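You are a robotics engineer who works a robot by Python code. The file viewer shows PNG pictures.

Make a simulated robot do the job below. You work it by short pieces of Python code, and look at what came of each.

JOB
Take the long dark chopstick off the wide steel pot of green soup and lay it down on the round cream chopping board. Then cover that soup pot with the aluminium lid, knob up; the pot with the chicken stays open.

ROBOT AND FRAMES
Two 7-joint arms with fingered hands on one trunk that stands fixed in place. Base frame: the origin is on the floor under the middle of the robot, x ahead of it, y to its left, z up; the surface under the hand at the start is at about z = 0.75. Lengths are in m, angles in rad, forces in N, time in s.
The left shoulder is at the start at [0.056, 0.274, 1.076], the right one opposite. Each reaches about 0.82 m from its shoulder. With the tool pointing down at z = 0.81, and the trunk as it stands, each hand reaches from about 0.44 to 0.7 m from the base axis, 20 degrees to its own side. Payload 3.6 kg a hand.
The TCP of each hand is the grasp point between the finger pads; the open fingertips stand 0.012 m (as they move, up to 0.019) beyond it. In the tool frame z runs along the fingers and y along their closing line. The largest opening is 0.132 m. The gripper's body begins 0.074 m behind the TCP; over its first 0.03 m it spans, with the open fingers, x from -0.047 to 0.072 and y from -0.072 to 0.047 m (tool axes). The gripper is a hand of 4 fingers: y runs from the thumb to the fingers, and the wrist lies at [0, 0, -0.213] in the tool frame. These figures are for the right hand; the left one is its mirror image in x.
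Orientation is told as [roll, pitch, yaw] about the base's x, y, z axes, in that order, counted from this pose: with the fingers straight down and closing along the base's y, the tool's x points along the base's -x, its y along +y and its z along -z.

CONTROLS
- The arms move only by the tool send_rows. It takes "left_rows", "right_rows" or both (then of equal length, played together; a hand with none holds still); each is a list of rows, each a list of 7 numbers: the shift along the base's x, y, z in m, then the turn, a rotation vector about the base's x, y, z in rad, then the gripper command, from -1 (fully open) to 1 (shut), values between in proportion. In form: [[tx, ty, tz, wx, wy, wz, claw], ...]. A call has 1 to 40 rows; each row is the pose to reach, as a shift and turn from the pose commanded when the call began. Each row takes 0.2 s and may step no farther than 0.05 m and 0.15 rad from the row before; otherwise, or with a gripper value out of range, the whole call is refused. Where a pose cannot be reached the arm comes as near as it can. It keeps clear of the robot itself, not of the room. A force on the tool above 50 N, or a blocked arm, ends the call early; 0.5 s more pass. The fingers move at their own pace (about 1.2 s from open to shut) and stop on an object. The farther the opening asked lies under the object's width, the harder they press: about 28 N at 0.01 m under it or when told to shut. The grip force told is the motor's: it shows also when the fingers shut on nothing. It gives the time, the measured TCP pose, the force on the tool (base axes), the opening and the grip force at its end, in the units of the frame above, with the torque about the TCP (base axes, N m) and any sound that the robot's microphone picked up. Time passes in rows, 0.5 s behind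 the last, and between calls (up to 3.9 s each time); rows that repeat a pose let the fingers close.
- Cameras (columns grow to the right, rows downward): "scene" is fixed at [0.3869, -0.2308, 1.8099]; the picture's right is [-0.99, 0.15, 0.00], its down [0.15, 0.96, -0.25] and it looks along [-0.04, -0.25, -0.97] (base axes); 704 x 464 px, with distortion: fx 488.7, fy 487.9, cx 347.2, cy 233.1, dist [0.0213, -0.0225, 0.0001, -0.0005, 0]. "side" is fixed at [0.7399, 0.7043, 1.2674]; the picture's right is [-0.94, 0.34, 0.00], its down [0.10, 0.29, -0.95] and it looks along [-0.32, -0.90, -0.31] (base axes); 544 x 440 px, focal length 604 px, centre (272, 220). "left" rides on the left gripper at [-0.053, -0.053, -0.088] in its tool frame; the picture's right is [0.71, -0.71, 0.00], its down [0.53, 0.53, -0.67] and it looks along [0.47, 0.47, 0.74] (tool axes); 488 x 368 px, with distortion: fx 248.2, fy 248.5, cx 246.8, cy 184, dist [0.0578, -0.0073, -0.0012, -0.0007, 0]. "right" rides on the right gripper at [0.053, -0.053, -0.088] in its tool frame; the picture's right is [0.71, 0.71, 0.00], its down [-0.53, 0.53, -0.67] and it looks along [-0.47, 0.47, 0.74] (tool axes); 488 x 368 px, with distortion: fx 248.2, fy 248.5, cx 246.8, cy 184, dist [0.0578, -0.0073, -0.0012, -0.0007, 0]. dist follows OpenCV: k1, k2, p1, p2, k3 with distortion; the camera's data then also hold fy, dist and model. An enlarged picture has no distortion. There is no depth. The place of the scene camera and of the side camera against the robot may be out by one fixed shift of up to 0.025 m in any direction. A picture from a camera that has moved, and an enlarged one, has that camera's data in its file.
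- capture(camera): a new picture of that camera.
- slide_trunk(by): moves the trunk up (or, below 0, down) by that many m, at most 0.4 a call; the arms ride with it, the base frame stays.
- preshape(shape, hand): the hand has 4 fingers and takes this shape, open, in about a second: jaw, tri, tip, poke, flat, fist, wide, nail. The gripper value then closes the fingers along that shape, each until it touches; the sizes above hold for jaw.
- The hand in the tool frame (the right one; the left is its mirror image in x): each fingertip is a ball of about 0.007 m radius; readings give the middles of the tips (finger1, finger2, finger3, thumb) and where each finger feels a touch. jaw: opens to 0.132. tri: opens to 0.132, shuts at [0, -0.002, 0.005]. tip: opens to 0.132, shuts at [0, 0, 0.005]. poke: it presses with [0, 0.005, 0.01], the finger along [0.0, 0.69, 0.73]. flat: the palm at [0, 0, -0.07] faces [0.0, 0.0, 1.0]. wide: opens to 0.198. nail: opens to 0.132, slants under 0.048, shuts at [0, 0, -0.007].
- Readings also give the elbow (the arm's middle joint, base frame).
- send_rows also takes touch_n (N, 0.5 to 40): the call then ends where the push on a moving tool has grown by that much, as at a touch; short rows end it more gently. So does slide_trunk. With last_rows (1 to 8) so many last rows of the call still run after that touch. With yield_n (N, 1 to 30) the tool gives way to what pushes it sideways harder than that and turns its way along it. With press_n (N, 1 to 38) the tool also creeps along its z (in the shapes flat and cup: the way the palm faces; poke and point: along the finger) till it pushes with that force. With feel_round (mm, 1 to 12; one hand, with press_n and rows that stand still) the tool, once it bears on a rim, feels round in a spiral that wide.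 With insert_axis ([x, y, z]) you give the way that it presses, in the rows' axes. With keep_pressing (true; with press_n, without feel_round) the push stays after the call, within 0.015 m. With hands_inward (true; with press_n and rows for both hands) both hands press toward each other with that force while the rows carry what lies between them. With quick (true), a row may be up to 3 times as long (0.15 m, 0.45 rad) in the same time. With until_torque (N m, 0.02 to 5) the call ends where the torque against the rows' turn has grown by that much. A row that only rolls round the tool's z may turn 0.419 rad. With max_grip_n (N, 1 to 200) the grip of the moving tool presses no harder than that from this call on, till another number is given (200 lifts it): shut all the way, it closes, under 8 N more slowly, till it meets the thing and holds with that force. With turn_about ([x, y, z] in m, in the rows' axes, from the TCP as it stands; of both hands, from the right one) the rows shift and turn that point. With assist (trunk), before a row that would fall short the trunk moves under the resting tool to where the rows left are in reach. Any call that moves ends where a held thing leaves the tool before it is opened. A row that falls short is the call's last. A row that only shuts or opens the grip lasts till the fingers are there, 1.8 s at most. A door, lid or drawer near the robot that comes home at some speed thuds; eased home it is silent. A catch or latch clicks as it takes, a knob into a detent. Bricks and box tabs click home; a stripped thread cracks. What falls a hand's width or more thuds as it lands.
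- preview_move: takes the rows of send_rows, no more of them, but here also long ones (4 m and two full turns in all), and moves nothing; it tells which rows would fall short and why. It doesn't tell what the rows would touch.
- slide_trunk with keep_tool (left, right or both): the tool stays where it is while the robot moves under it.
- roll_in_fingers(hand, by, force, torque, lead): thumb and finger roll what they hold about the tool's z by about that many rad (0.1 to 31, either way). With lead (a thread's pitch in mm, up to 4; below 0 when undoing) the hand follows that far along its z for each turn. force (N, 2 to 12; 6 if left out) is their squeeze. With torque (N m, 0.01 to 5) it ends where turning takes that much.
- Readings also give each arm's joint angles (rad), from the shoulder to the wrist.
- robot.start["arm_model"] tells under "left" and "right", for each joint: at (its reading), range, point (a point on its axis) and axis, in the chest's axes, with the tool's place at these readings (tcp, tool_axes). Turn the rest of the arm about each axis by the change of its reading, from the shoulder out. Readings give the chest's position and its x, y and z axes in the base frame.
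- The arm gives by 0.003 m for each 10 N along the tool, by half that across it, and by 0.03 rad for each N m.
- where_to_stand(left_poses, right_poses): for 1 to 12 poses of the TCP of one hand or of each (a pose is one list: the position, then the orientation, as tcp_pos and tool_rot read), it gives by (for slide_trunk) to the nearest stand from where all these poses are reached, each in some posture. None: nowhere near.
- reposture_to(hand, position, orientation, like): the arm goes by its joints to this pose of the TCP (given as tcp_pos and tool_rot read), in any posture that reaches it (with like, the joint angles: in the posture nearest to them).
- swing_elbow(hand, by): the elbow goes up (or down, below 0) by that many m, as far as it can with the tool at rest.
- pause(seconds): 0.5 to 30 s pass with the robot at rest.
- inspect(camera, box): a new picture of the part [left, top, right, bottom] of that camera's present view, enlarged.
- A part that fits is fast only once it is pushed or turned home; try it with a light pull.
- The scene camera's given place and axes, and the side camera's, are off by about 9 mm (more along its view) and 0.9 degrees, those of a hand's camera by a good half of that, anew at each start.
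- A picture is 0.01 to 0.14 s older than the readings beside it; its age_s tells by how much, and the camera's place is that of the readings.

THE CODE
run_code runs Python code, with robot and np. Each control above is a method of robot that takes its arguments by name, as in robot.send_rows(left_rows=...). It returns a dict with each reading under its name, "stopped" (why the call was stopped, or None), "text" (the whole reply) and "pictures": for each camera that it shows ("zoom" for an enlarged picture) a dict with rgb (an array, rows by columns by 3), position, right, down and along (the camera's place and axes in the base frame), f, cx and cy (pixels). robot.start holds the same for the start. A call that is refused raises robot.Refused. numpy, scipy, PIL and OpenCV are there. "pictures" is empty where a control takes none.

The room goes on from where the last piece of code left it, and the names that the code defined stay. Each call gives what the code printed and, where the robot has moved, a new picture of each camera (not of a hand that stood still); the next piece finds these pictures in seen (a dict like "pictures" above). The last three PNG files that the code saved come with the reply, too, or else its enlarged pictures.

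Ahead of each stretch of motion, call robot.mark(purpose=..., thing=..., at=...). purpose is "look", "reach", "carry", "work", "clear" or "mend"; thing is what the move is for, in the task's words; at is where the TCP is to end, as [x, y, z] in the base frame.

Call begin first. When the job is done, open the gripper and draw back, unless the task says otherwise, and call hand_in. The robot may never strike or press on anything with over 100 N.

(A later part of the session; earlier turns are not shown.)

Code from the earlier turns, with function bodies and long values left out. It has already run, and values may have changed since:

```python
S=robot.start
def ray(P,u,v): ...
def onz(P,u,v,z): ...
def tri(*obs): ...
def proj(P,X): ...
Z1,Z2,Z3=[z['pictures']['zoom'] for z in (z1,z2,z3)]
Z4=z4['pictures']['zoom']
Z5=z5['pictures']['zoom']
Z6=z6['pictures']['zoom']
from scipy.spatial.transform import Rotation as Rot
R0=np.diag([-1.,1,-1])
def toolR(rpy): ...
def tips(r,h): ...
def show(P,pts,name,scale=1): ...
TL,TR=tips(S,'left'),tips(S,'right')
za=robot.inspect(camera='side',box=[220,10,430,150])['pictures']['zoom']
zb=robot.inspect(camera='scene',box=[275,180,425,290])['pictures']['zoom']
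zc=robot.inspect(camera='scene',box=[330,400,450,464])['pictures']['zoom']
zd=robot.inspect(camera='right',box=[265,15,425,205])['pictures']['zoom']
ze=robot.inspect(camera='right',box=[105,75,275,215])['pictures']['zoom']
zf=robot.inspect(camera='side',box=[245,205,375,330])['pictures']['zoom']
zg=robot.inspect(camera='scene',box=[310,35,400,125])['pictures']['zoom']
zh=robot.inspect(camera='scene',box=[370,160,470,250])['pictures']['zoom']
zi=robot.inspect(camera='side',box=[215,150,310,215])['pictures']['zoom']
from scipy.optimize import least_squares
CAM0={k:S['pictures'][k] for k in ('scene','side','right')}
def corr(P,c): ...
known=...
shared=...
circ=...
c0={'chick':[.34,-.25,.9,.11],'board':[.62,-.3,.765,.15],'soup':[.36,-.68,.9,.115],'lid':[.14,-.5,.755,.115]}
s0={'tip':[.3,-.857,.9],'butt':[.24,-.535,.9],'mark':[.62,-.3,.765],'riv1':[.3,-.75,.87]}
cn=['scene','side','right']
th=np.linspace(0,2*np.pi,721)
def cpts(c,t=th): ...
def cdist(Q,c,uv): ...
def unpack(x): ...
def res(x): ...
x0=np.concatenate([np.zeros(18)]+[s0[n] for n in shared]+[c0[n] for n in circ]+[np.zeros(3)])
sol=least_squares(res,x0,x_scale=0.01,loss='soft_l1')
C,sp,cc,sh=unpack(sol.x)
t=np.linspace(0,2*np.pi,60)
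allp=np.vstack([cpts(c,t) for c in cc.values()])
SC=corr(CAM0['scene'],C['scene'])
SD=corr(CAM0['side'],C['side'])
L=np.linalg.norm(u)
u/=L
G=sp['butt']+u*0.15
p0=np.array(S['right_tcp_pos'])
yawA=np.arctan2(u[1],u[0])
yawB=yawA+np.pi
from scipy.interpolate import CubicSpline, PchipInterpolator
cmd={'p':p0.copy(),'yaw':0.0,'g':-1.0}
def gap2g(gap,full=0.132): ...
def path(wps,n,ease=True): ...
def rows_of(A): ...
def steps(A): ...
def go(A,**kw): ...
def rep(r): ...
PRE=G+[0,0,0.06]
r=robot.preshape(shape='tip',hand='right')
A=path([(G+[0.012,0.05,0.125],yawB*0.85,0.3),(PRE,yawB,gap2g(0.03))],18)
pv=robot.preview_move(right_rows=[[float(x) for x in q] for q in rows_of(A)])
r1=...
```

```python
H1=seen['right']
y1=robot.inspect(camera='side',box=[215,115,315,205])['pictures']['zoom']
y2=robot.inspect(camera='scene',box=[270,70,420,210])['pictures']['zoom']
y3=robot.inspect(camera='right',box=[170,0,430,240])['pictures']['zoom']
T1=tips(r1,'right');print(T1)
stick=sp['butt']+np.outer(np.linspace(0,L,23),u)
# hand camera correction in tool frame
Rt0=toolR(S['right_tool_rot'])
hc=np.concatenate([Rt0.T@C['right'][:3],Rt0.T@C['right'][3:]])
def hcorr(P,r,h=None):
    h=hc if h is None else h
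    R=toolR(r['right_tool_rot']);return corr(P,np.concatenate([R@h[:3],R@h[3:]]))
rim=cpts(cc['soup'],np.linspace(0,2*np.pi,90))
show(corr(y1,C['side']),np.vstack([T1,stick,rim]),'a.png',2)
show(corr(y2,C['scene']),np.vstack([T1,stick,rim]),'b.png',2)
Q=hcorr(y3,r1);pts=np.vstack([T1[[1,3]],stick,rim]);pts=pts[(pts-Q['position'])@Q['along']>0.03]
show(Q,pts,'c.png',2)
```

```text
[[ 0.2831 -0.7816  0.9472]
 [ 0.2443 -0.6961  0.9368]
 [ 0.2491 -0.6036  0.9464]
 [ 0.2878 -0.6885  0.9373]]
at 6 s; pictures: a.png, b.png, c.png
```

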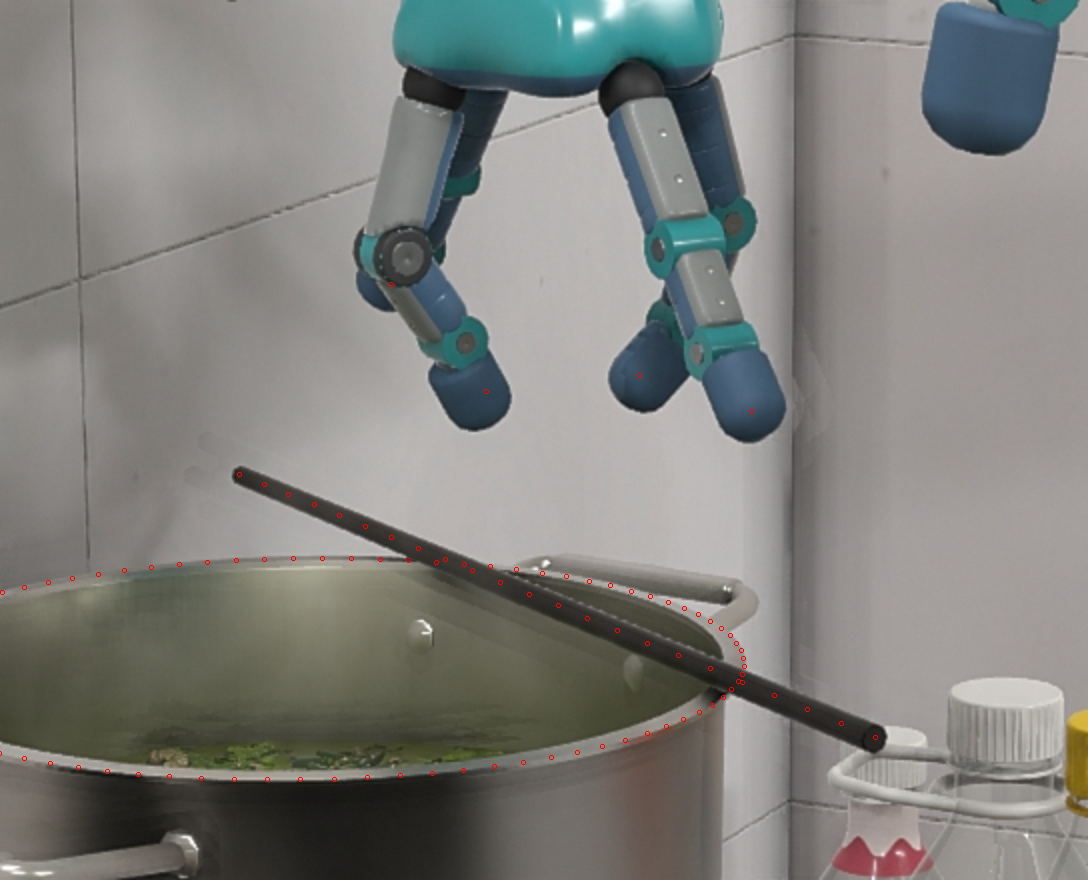

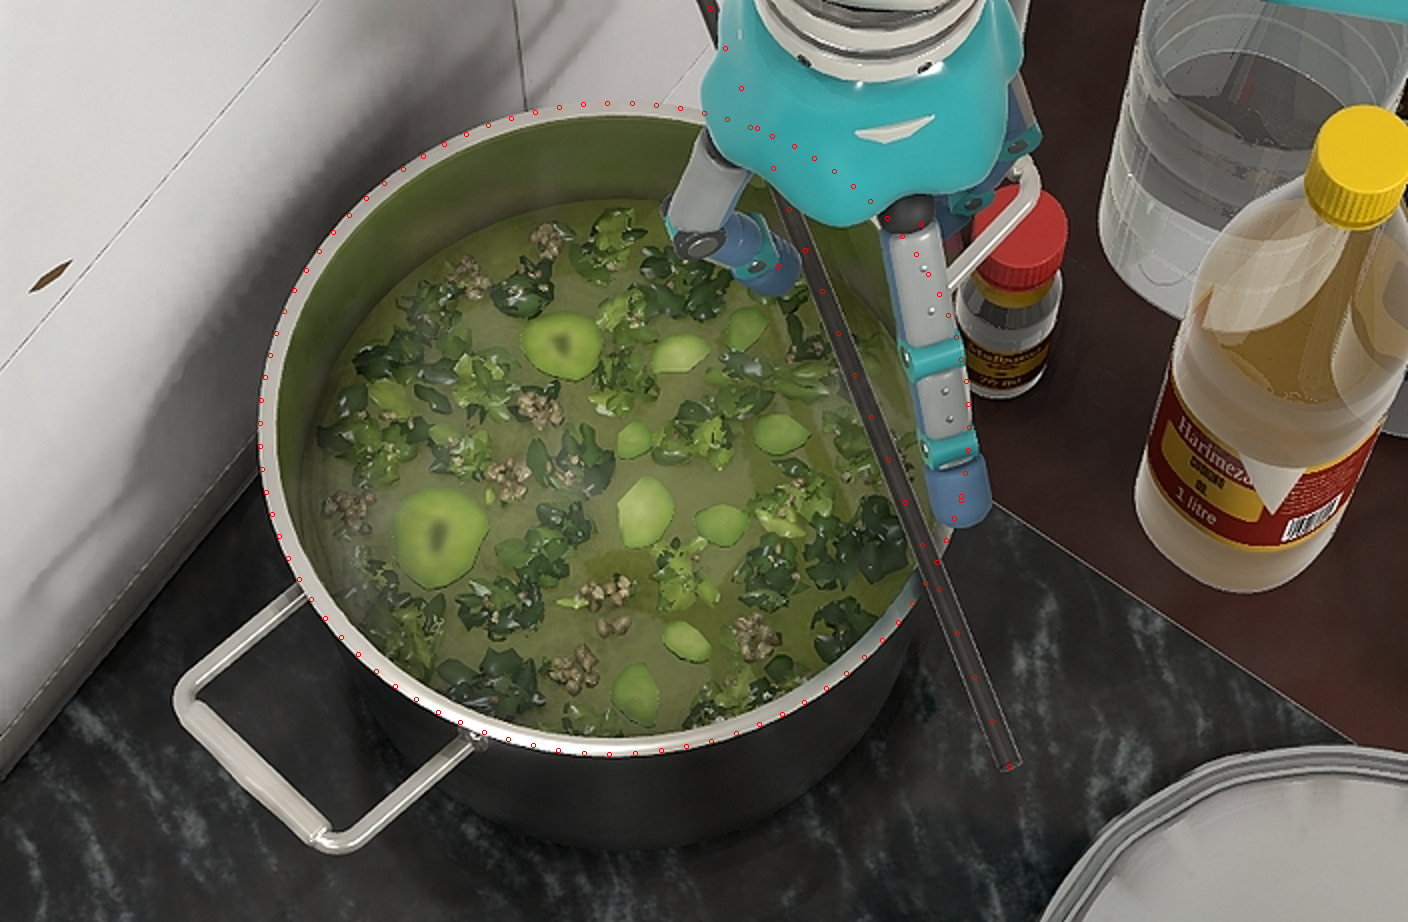

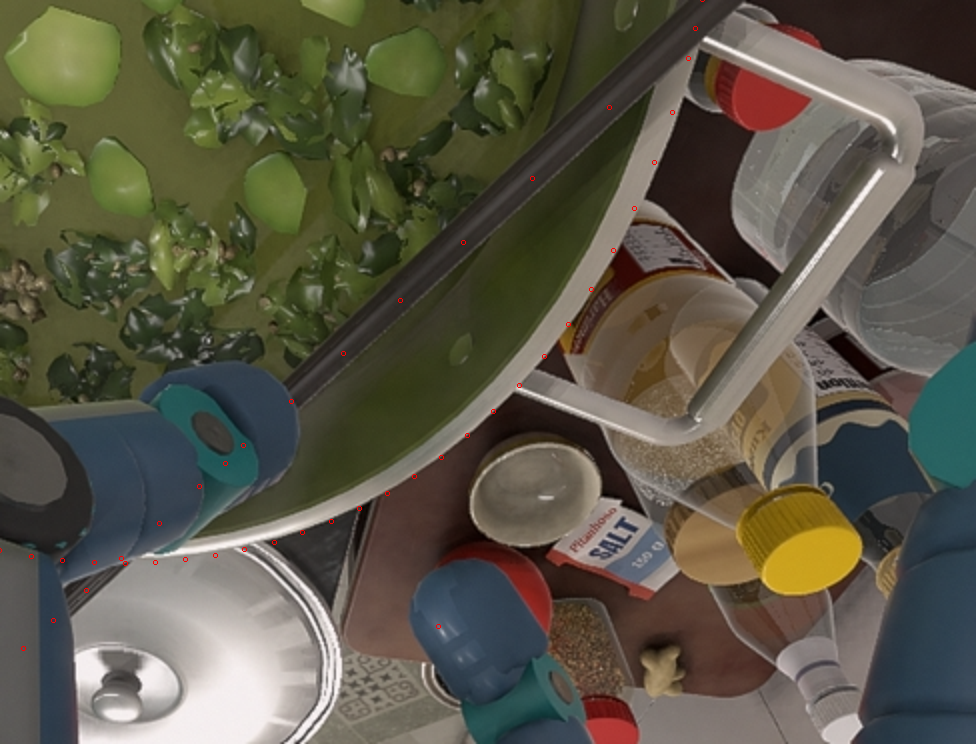

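```python
print(H1['position'],y3['position'],H1['along'],y3['along'])
q=robot.capture(camera='right');print(q.keys());print(q['text'])
print(q['pictures']['right']['position'])
print(proj(corr(y1,C['side']),T1)*2+.5)
y4=robot.inspect(camera='right',box=[155,170,265,260])['pictures']['zoom']
y5=robot.inspect(camera='right',box=[0,60,160,200])['pictures']['zoom']
```

```text
[ 0.3297 -0.7365  1.0275] [ 0.3297 -0.7365  1.0275] [-0.547   0.3763 -0.7478] [-0.547   0.3763 -0.7478]
dict_keys(['stopped', 'text', 'taken', 'pictures'])
taken
[ 0.3297 -0.7365  1.0275]
[[391.8672 284.4098]
 [639.5768 375.5001]
 [751.9539 411.8756]
 [486.5837 391.2574]]
at 6 s; pictures: 028_zoom.png, 029_zoom.png
```

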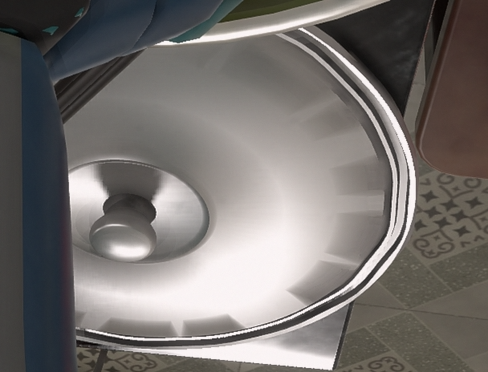

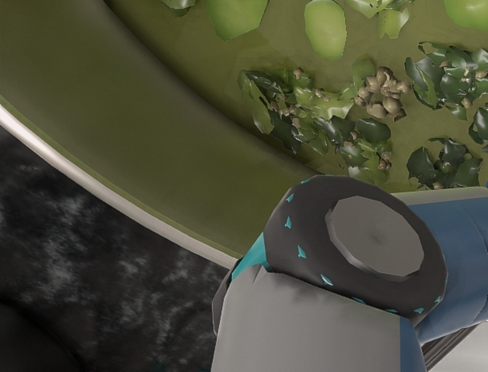

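```python
GP=np.array([G[0]+0.0003,G[1],0.8848])
A=path([(GP,yawB,gap2g(0.022))],6)
A=np.vstack([A,A[-1],[*GP,yawB,1.0],[*GP,yawB,1.0]])
r2=go(A,max_grip_n=8);rep(r2)
w1=robot.inspect(camera='side',box=[225,130,310,200])['pictures']['zoom']
w2=robot.inspect(camera='right',box=[160,80,360,240])['pictures']['zoom']
```

```text
clock: 8.9
right_tcp_pos: [0.2663, -0.6928, 0.8891]
right_tool_rot: [-0.003, 0.006, 1.755]
right_ft_force: [-0.6, -0.3, 5.5]
right_mean force: [-0.14, -0.07, 1.49]
right_torque: [0.01, -0.01, 0.05]
right_finger_gap: 0.0034
right_grip_force: 5.3
right_shape: tip
right_fingertips: [[0.0867, 0.0001, -0.0019], [0.0001, 0.0036, 0.0031], [-0.0874, 0.0001, -0.0028], [-0.0009, -0.0037, 0.0026]]
right_touch: [-, [0.0, 0.001, 0.0079], -, [-0.0002, -0.0026, 0.0074]]
right_joint angles: [1.874, 2.169, -2.016, 1.562, -1.349, 1.426, -0.497]
right_elbow: [0.0042, -0.5764, 1.138]
right joints allow a turn about the tool's z of: [3.491, -2.443]
trunk travel left (down, up): [-0.325, 0.351]
chest position: [0.0166, 0.0002, 1.0486]
chest axes: [[0.997, 0.0, -0.0773], [0.0, 1.0, -0.0004], [0.0773, 0.0004, 0.997]]
at 9 s; pictures: scene, right, side, 031_zoom.png, 032_zoom.png
```

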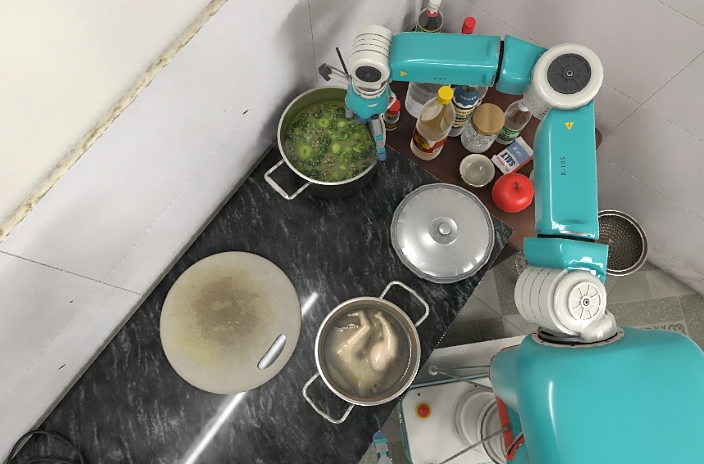

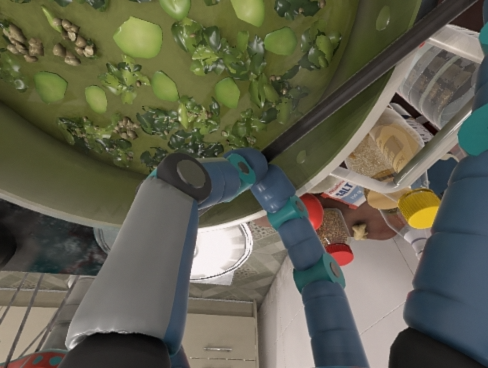

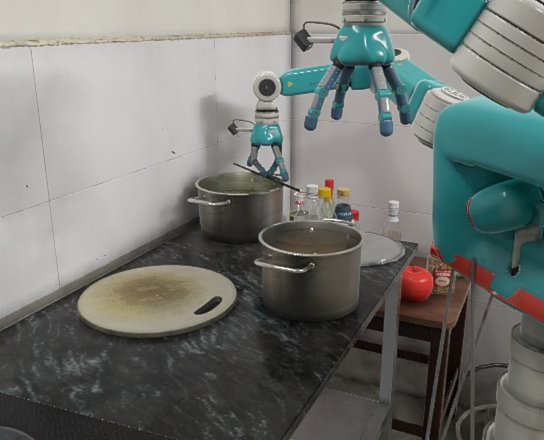

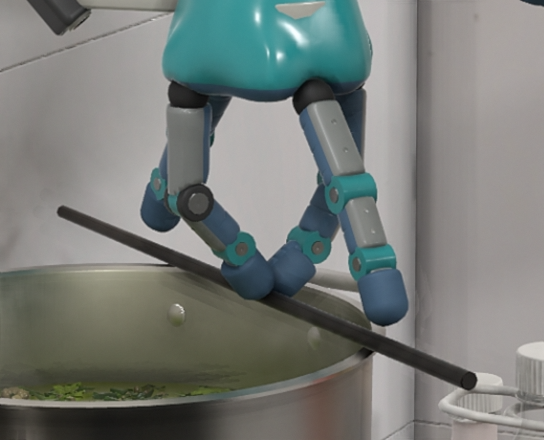

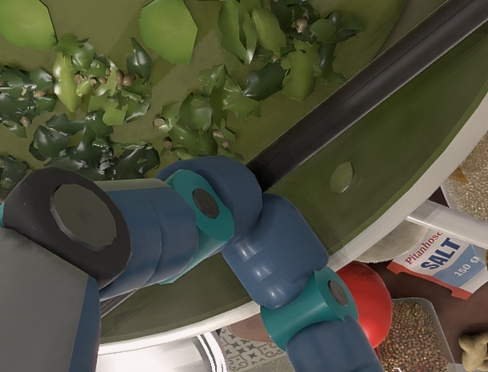

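```python
H2=seen['right']
def tool_from_cam(P):
    # nominal mount
    Mc=np.array([[0.7071,0.7071,0],[-0.5266,0.5266,-0.6675],[-0.472,0.472,0.7446]])
    R=np.array([P['right'],P['down'],P['along']]).T@Mc
    U,_,V=np.linalg.svd(R);R=U@V
    return np.array(P['position'])-R@[0.053,-0.053,-0.088],R
for P in (CAM0['right'],H1,H2,w2):
    p,R=tool_from_cam(P);print(p,Rot.from_matrix(R@R0).as_euler('xyz'))
print(cmd)
p,R=tool_from_cam(w2)
T2=p+np.array(r2['right_fingertips'])@R.T;print(T2)
Q=corr(w1,C['side']);print(proj(Q,[sp['tip'],sp['butt']]),proj(Q,T2))
w3=robot.inspect(camera='side',box=[250,155,300,195])['pictures']['zoom']
show(corr(w3,C['side']),np.vstack([T2,stick]),'a.png',2)
def hcorr2(P,h=None):
    h=hc if h is None else h
    p,R=tool_from_cam(P);return corr(P,np.concatenate([R@h[:3],R@h[3:]]))
Q=hcorr2(w2);pts=np.vstack([T2[[1,3]],stick,rim]);pts=pts[(pts-Q['position'])@Q['along']>0.03]
show(Q,pts,'c.png',2)
```

```text
[ 0.3467 -0.4248  1.1078] [0.0009 0.0009 0.0003]
[ 0.2683 -0.6943  0.9391] [-0.0032  0.0034  1.7534]
[ 0.2674 -0.6935  0.8883] [-0.0008  0.0052  1.7543]
[ 0.2674 -0.6935  0.8883] [-0.0008  0.0052  1.7543]
{'p': array([ 0.2671, -0.6937,  0.8848]), 'yaw': 1.7545517871943157, 'g': 1.0}
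[[ 0.2831 -0.7788  0.8906]
 [ 0.2639 -0.6943  0.8852]
 [ 0.2513 -0.6076  0.8906]
 [ 0.2708 -0.692   0.8857]]
[[ 60.5604 210.3708]
 [469.3177 379.4189]] [[162.116  224.5012]
 [272.7431 279.1083]
 [379.4844 313.7723]
 [257.9721 280.6114]]
at 9 s; pictures: a.png, c.png
```

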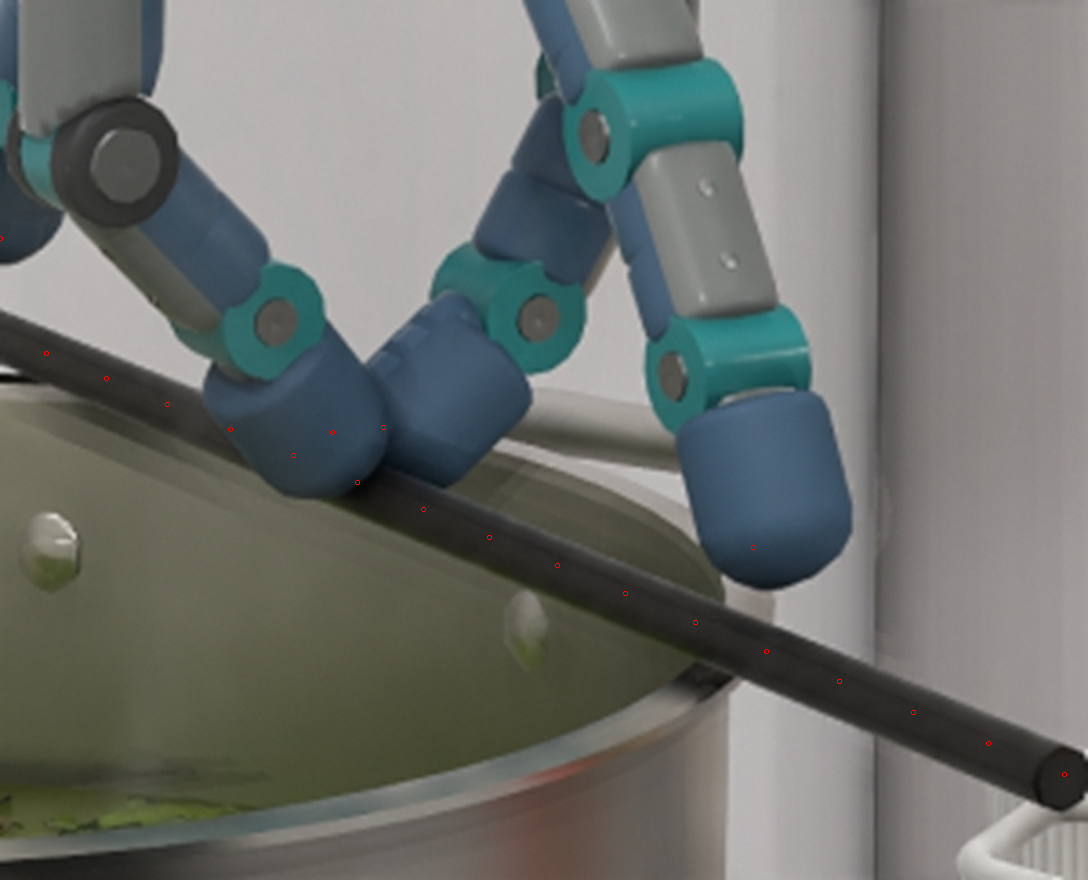

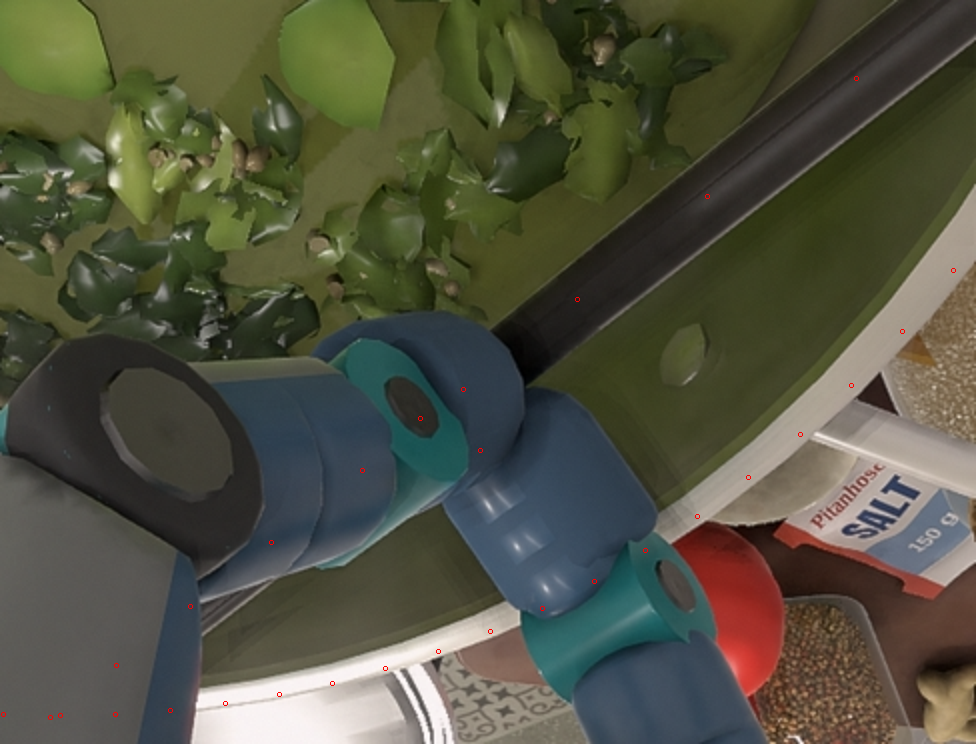

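```python
yawG=yawB-np.radians(13)
GP2=np.array([GP[0],GP[1],0.8806])
robot.mark(purpose='mend',thing='long dark chopstick',at=[float(x) for x in GP2])
g=gap2g(0.022)
A=np.array([[*(GP+[0,0,0.005]),yawB,gap2g(0.012)],
[*(GP+[0,0,0.006]),yawB-0.09,g],
[*(GP+[0,0,0.005]),yawB-0.19,g],
[*(GP+[0,0,0.001]),yawG,g],
[*GP2,yawG,g]])
r3=go(A);rep(r3)
w3=robot.inspect(camera='side',box=[240,150,305,200])['pictures']['zoom']
w4=robot.inspect(camera='right',box=[160,80,360,240])['pictures']['zoom']
p,R=tool_from_cam(w4);print(p)
T3=p+np.array(r3['right_fingertips'])@R.T;print(T3)
show(corr(w3,C['side']),np.vstack([T3,stick]),'a.png',2)
Q=hcorr2(w4);pts=np.vstack([T3[[1,3]],stick,rim]);pts=pts[(pts-Q['position'])@Q['along']>0.03]
show(Q,pts,'c.png',2)
```

```text
clock: 10.4
right_tcp_pos: [0.2661, -0.6931, 0.8832]
right_tool_rot: [-0.001, -0.001, 1.528]
right_ft_force: [0.6, -0.2, 0.4]
right_torque: [0.03, -0.01, 0.01]
right_finger_gap: 0.0222
right_grip_force: 0.0
right_shape: tip
right_fingertips: [[0.0961, 0.0, -0.0101], [0.0, 0.0186, 0.0047], [-0.0955, 0.0002, -0.0088], [0.0002, -0.0177, 0.0046]]
right_joint angles: [1.852, 2.164, -2.007, 1.557, -1.335, 1.417, -0.279]
right_elbow: [0.002, -0.5741, 1.1348]
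right joints allow a turn about the tool's z of: [3.316, -2.618]
trunk travel left (down, up): [-0.325, 0.351]
chest position: [0.0171, 0.0014, 1.044]
chest axes: [[0.9968, 0.0, -0.0798], [0.0, 1.0, 0.0], [0.0798, 0.0, 0.9968]]
[ 0.2666 -0.6933  0.8815]
[[ 0.2626 -0.7893  0.8916]
 [ 0.2481 -0.6925  0.8769]
 [ 0.2705 -0.5979  0.8903]
 [ 0.2843 -0.6942  0.8769]]
at 10 s; pictures: scene, right, side, a.png, c.png
```

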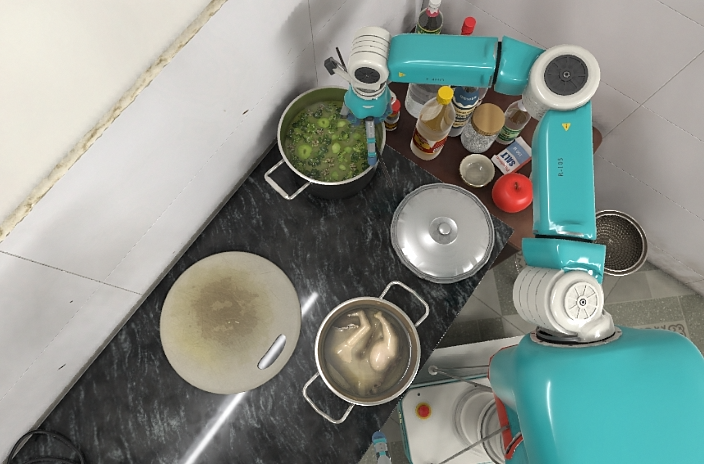

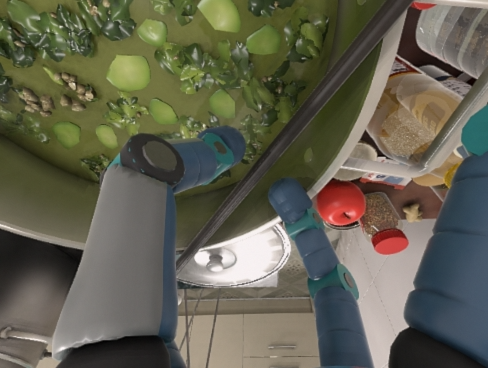

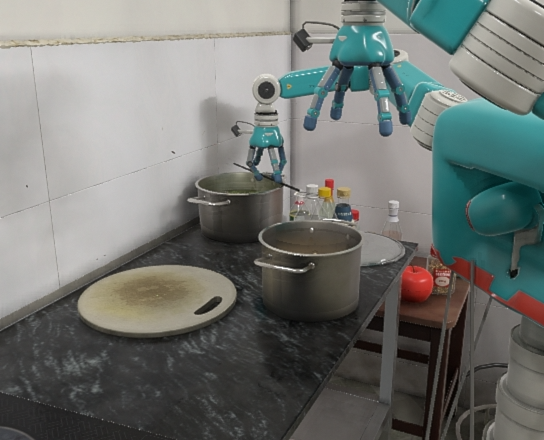

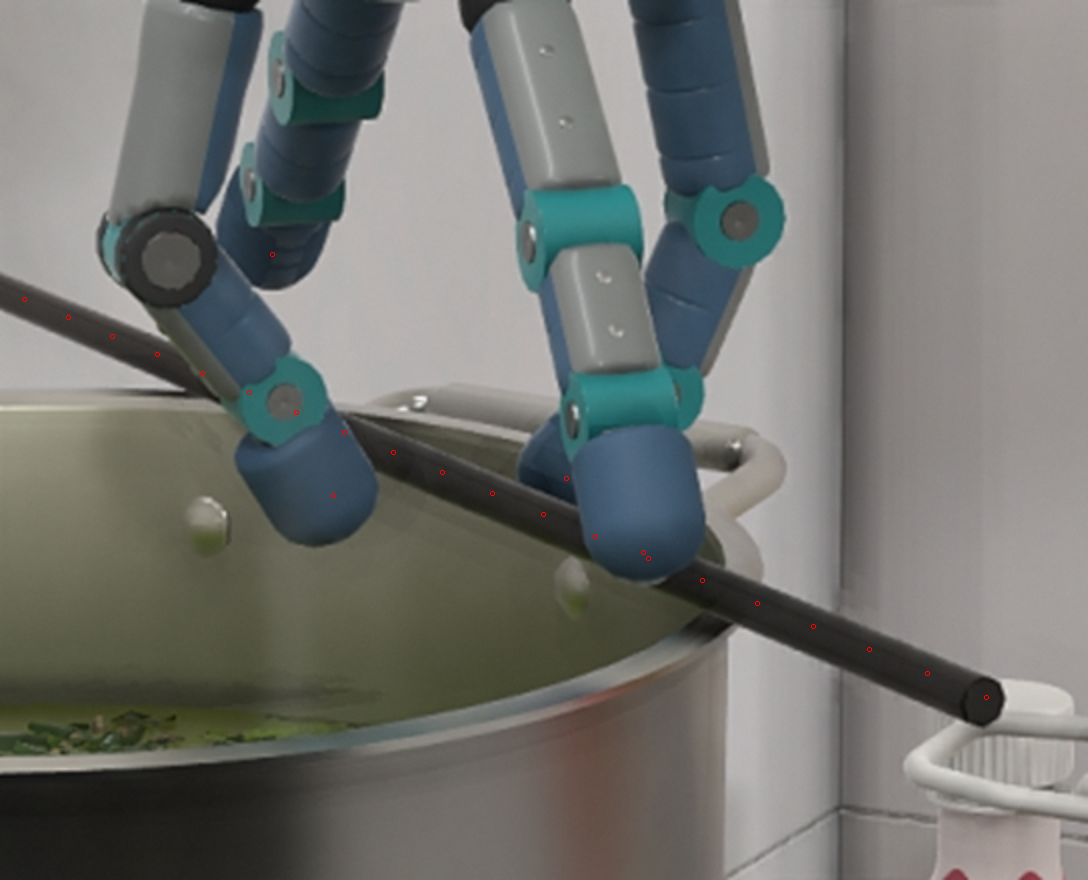

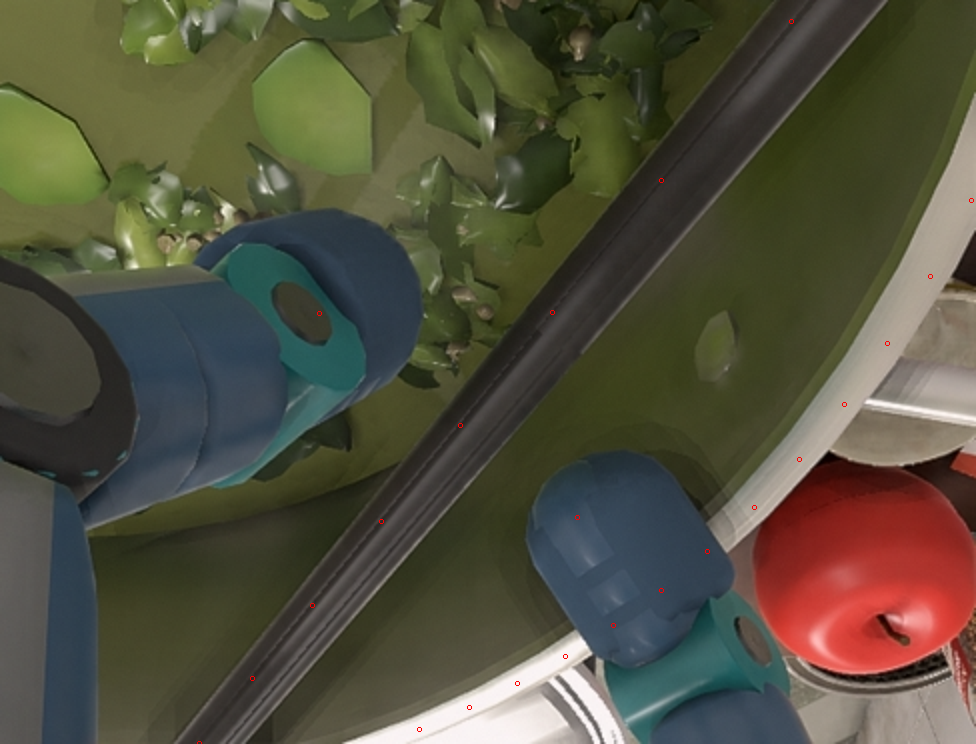

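```python
A=np.array([[*GP2,yawG,1.0],[*GP2,yawG,1.0]])
r4=go(A,max_grip_n=8);rep(r4)
w3=robot.inspect(camera='side',box=[225,140,310,205])['pictures']['zoom']
w4=robot.inspect(camera='right',box=[160,80,360,240])['pictures']['zoom']
print(tool_from_cam(w4)[0])
```

```text
clock: 12.1
right_tcp_pos: [0.2659, -0.693, 0.8827]
right_tool_rot: [-0.001, -0.001, 1.528]
right_ft_force: [-0.3, 0.1, 0.5]
right_mean force: [-0.02, -0.04, 0.29]
right_torque: [0.0, 0.03, 0.0]
right_finger_gap: 0.0046
right_grip_force: 7.5
right_shape: tip
right_fingertips: [[0.0863, 0.0003, -0.0016], [-0.0002, 0.0082, 0.0044], [-0.0867, -0.0006, -0.0019], [-0.0013, -0.0072, 0.0049]]
right_touch: [-, [0.0006, 0.0042, 0.0053], -, [0.0006, -0.003, 0.0048]]
right_joint angles: [1.852, 2.164, -2.009, 1.559, -1.335, 1.415, -0.279]
right_elbow: [0.002, -0.5741, 1.1348]
right joints allow a turn about the tool's z of: [3.316, -2.618]
trunk travel left (down, up): [-0.325, 0.351]
chest position: [0.0171, 0.0013, 1.0441]
chest axes: [[0.9968, 0.0, -0.0798], [0.0, 1.0, 0.0001], [0.0798, -0.0001, 0.9968]]
[ 0.2664 -0.6932  0.8811]
at 12 s; pictures: scene, right, side, 040_zoom.png, 041_zoom.png
```

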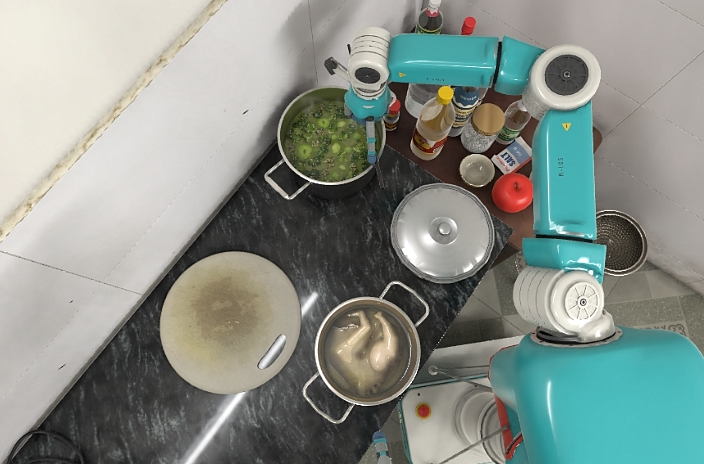

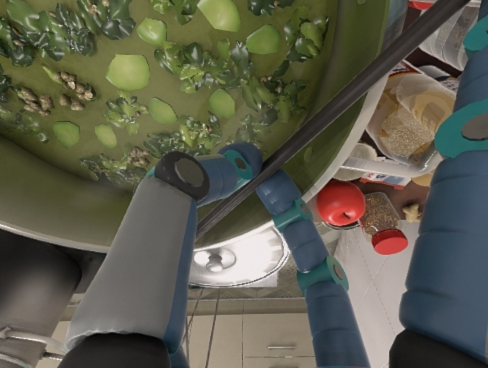

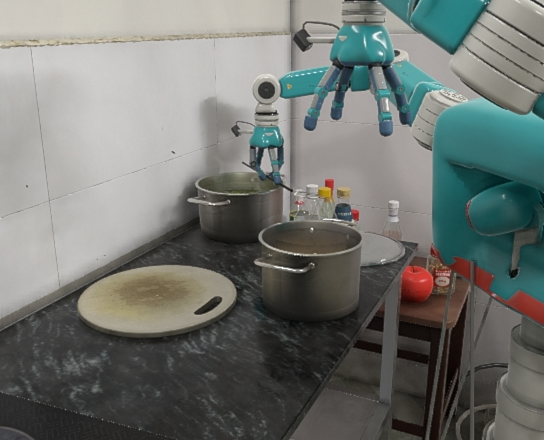

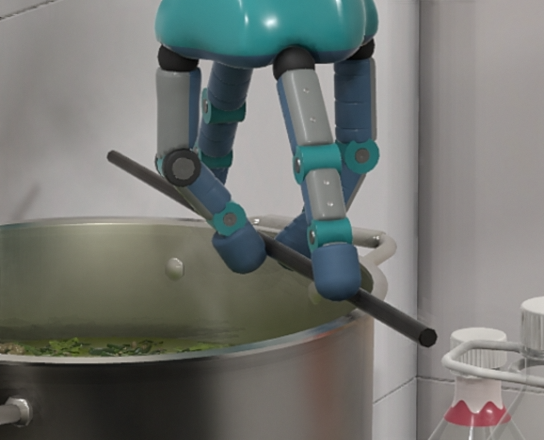

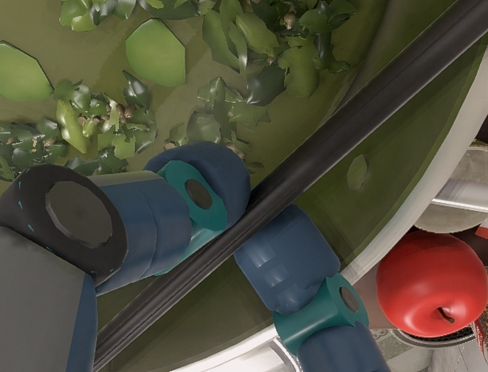

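```python
Q=corr(w3,C['side'])
tp=onz(Q,111,155,0.8781);bt=onz(Q,428,337,0.8796);print(tp,bt,np.degrees(np.arctan2(*(tp-bt)[[1,0]])))
yawP=yawG-np.radians(24)
BP=np.array([0.604,-0.339,0.7745])
robot.mark(purpose='carry',thing='long dark chopstick onto the chopping board',at=[float(x) for x in BP])
A=path([(GP2+[0,0.002,0.03],yawG,1),(GP2+[0.03,0.06,0.065],yawG-0.08,1),([0.44,-0.48,0.93],yawG-0.27,1),([0.575,-0.362,0.86],yawP+0.02,1),(BP+[0,0,0.025],yawP,1)],24)
print(steps(A))
pv=robot.preview_move(right_rows=[[float(x) for x in q] for q in rows_of(A)]);print(pv['text'])
if 'every row is in reach' in pv['text']:
    r5=go(A);rep(r5)
    v1=robot.inspect(camera='side',box=[60,190,260,350])['pictures']['zoom']
    v2=robot.inspect(camera='scene',box=[140,230,330,410])['pictures']['zoom']
```

```text
[ 0.2742 -0.8778  0.8781] [ 0.2559 -0.5482  0.8796] -86.82603230136085
(np.float64(0.03406530176566471), np.float64(0.02876237187641051))
every row is in reach
right fingertips at the last pose, as now bent (base frame): [[0.565, -0.416, 0.802], [0.596, -0.335, 0.797], [0.642, -0.261, 0.803], [0.61, -0.342, 0.796]]
clock: 17.4
right_tcp_pos: [0.6027, -0.3387, 0.8003]
right_tool_rot: [0.001, 0.005, 1.109]
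right_ft_force: [0.6, 0.1, -0.2]
right_torque: [-0.01, 0.03, 0.01]
right_finger_gap: 0.0042
right_grip_force: 7.9
right_shape: tip
right_fingertips: [[0.0758, 0.0003, 0.0046], [-0.0005, 0.0084, 0.0058], [-0.0745, -0.0002, 0.0041], [-0.0013, -0.0072, 0.0049]]
right_touch: [-, [-0.0009, 0.0031, 0.0052], -, [0.001, -0.0037, 0.0047]]
right_joint angles: [1.635, 0.887, -1.812, 1.031, -1.166, 1.237, 0.841]
right_elbow: [0.3368, -0.4157, 1.1008]
right joints allow a turn about the tool's z of: [2.443, -3.84]
trunk travel left (down, up): [-0.325, 0.351]
chest position: [0.0178, -0.0001, 1.0491]
chest axes: [[0.9969, 0.0, -0.0782], [0.0, 1.0, 0.0001], [0.0782, -0.0001, 0.9969]]
at 17 s; pictures: scene, right, side, 045_zoom.png, 046_zoom.png
```

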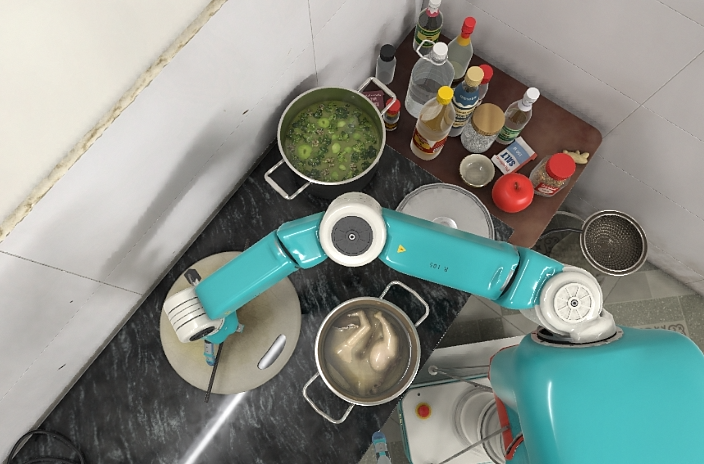

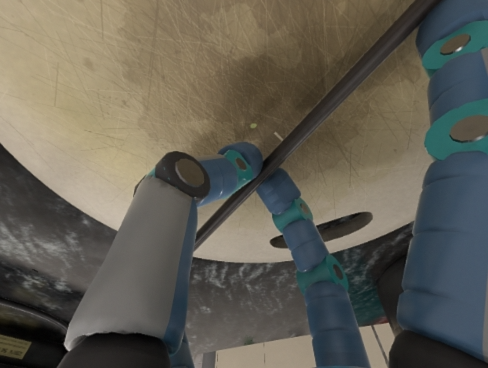

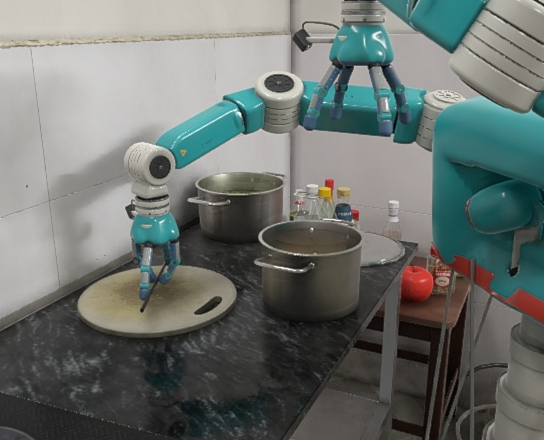

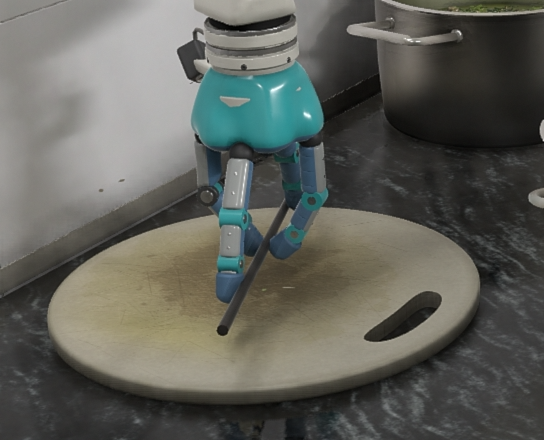

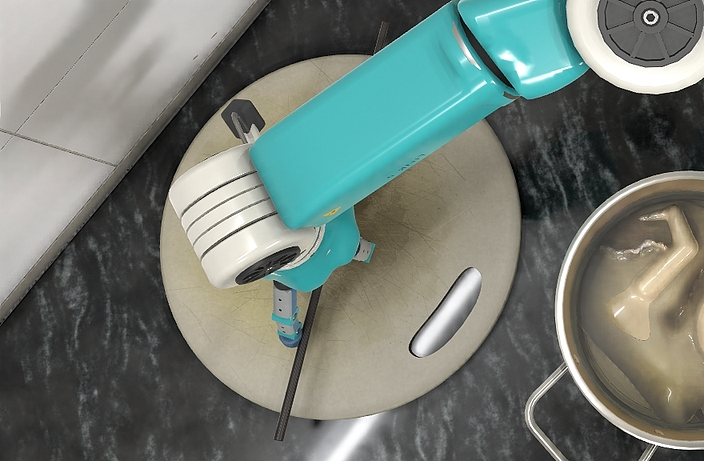

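```python
print(tri((corr(v1,C['side']),223,330),(corr(v2,C['scene']),279,439)))
print([onz(corr(v2,C['scene']),385,22,z) for z in (0.785,0.795,0.805)])
H5=seen['right'];print(tool_from_cam(H5)[0])
print('mark',tri((hcorr2(H5),279,136),(corr(Z5,C['scene']),225,203)),tri((hcorr2(H5),279,136),(corr(v1,C['side']),288,288)))
v3=robot.inspect(camera='scene',box=[255,70,405,210])['pictures']['zoom']
v4=robot.inspect(camera='side',box=[180,160,300,250])['pictures']['zoom']
v5=robot.inspect(camera='right',box=[200,80,400,270])['pictures']['zoom']
```

```text
(array([ 0.6496, -0.198 ,  0.8082]), [0.0007327144786509484, 0.0007327144786508718])
[array([ 0.5441, -0.5095,  0.785 ]), array([ 0.5425, -0.5068,  0.795 ]), array([ 0.5408, -0.504 ,  0.805 ])]
[ 0.6033 -0.3378  0.7997]
mark (array([ 0.588 , -0.3414,  0.7625]), [0.00010348889272988213, 0.0001034888927299808]) (array([ 0.5879, -0.3412,  0.7621]), [7.166246677698961e-05, 7.16624667768295e-05])
at 17 s; pictures: 048_zoom.png, 049_zoom.png, 050_zoom.png
```

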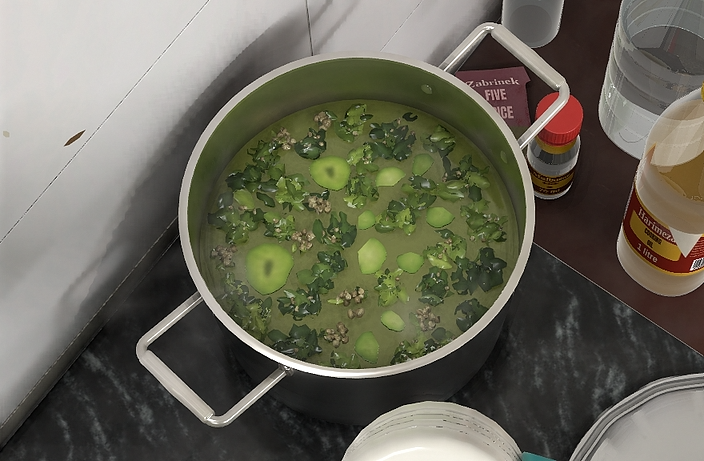

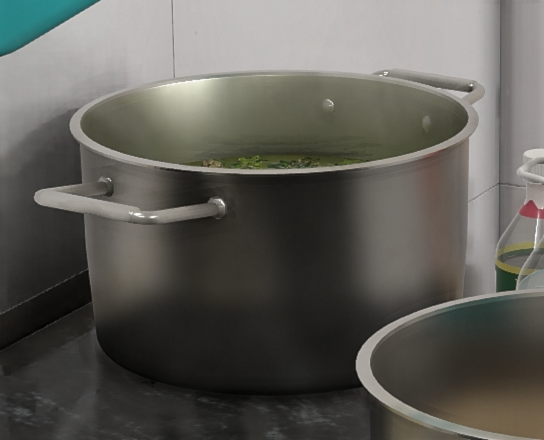

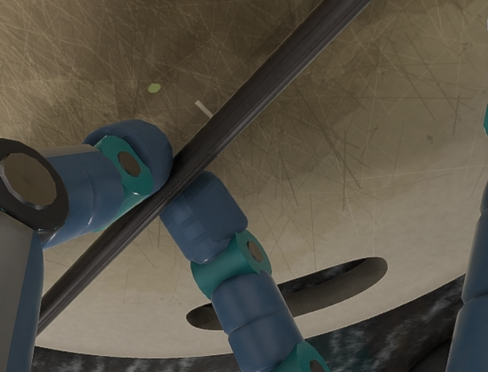

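```python
A=path([(np.array([BP[0]+0.001,BP[1]+0.001,0.7725]),yawP,1)],5)
r6=go(A,touch_n=2.0);rep(r6);print(r6['stopped'])
v1=robot.inspect(camera='side',box=[90,240,210,340])['pictures']['zoom']
v5=robot.inspect(camera='right',box=[160,60,400,270])['pictures']['zoom'];print(tool_from_cam(v5)[0])
```

```text
clock: 18.9
right_tcp_pos: [0.6036, -0.3366, 0.7749]
right_tool_rot: [0.001, 0.005, 1.109]
right_ft_force: [0.2, -0.1, 0.1]
right_torque: [0.01, 0.0, -0.02]
right_finger_gap: 0.004
right_grip_force: 7.7
right_shape: tip
right_fingertips: [[0.0758, 0.0003, 0.0046], [-0.0005, 0.0084, 0.0058], [-0.0745, -0.0002, 0.0041], [-0.0013, -0.0072, 0.0049]]
right_touch: [-, [-0.0004, 0.004, 0.0051], -, [0.0006, -0.0029, 0.0047]]
right_joint angles: [1.59, 0.855, -1.813, 1.004, -1.176, 1.197, 0.836]
right_elbow: [0.3397, -0.4123, 1.0857]
right joints allow a turn about the tool's z of: [2.269, -3.84]
trunk travel left (down, up): [-0.325, 0.351]
chest position: [0.0178, -0.0001, 1.0491]
chest axes: [[0.9969, 0.0, -0.0782], [0.0, 1.0, 0.0001], [0.0782, -0.0001, 0.9969]]
None
[ 0.6045 -0.3383  0.7741]
at 19 s; pictures: scene, right, side, 052_zoom.png, 053_zoom.png
```

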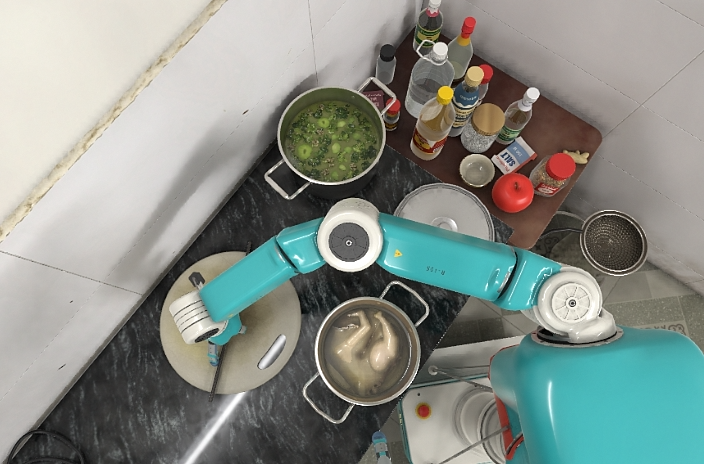

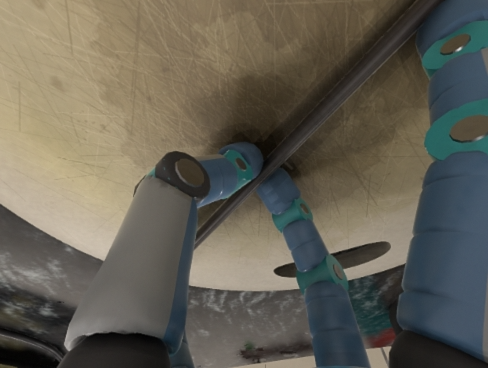

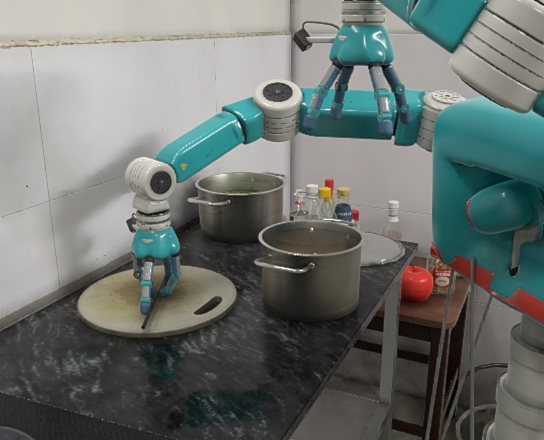

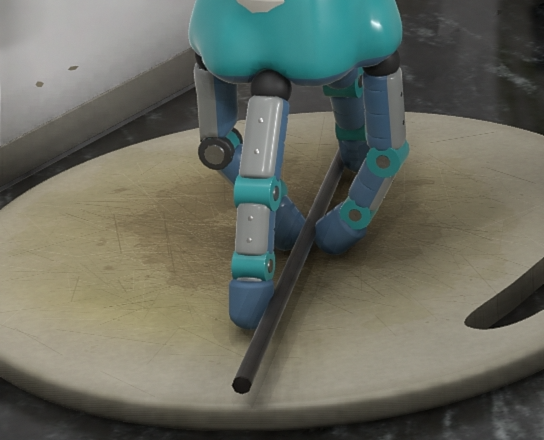

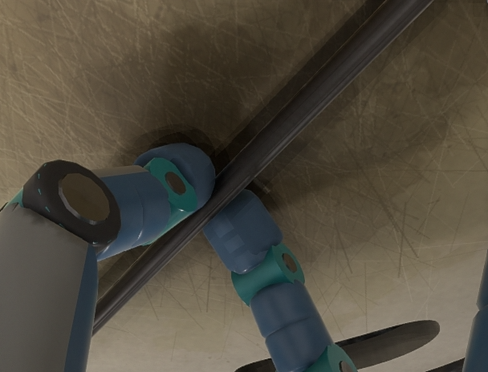

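```python
P6=cmd['p'].copy()
UP=P6+[-0.012,-0.004,0.075]
robot.mark(purpose='clear',thing='long dark chopstick',at=[float(x) for x in UP])
low=P6+[0,0,-0.0008]
A=np.array([[*low,yawP,gap2g(0.008)],[*low,yawP,gap2g(0.012)],[*low,yawP,gap2g(0.016)],[*low,yawP,gap2g(0.02)],
[*(P6+[0,0,0.004]),yawP,gap2g(0.024)],[*(P6+[0,0,0.014]),yawP,gap2g(0.03)],[*(P6+[0,0,0.032]),yawP,gap2g(0.04)],[*(P6+[-0.004,-0.001,0.055]),yawP,gap2g(0.06)],[*UP,yawP,gap2g(0.08)]])
r7=go(A);rep(r7)
v1=robot.inspect(camera='side',box=[70,230,250,350])['pictures']['zoom']
v2=robot.inspect(camera='scene',box=[140,230,330,410])['pictures']['zoom']
Qh=hcorr2(y4)
print('knob top',tri((Qh,122,241),(corr(zh,C['scene']),478,351)))
print('disk',tri((Qh,133,211),(corr(zh,C['scene']),472,360)))
```

```text
clock: 21.8
right_tcp_pos: [0.5931, -0.3422, 0.8492]
right_tool_rot: [0.0, 0.005, 1.109]
right_ft_force: [0.5, -0.2, -0.2]
right_torque: [0.03, 0.05, 0.0]
right_finger_gap: 0.0778
right_grip_force: 0.1
right_shape: tip
right_fingertips: [[0.0959, 0.0002, -0.0096], [0.0006, 0.0456, 0.0047], [-0.0959, -0.0002, -0.0103], [-0.0004, -0.0461, 0.0048]]
right_joint angles: [1.716, 0.969, -1.794, 1.131, -1.169, 1.306, 0.878]
right_elbow: [0.3254, -0.4303, 1.1301]
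right joints allow a turn about the tool's z of: [2.269, -3.84]
trunk travel left (down, up): [-0.325, 0.351]
chest position: [0.0179, -0.0001, 1.049]
chest axes: [[0.9969, 0.0, -0.0783], [0.0, 1.0, 0.0001], [0.0783, -0.0001, 0.9969]]
knob top (array([ 0.1293, -0.4693,  0.7778]), [0.001051097698709673, 0.0010510976987096621])
disk (array([ 0.1283, -0.4696,  0.7624]), [0.0006110770218873247, 0.0006110770218872945])
at 22 s; pictures: scene, right, side, 056_zoom.png, 057_zoom.png
```

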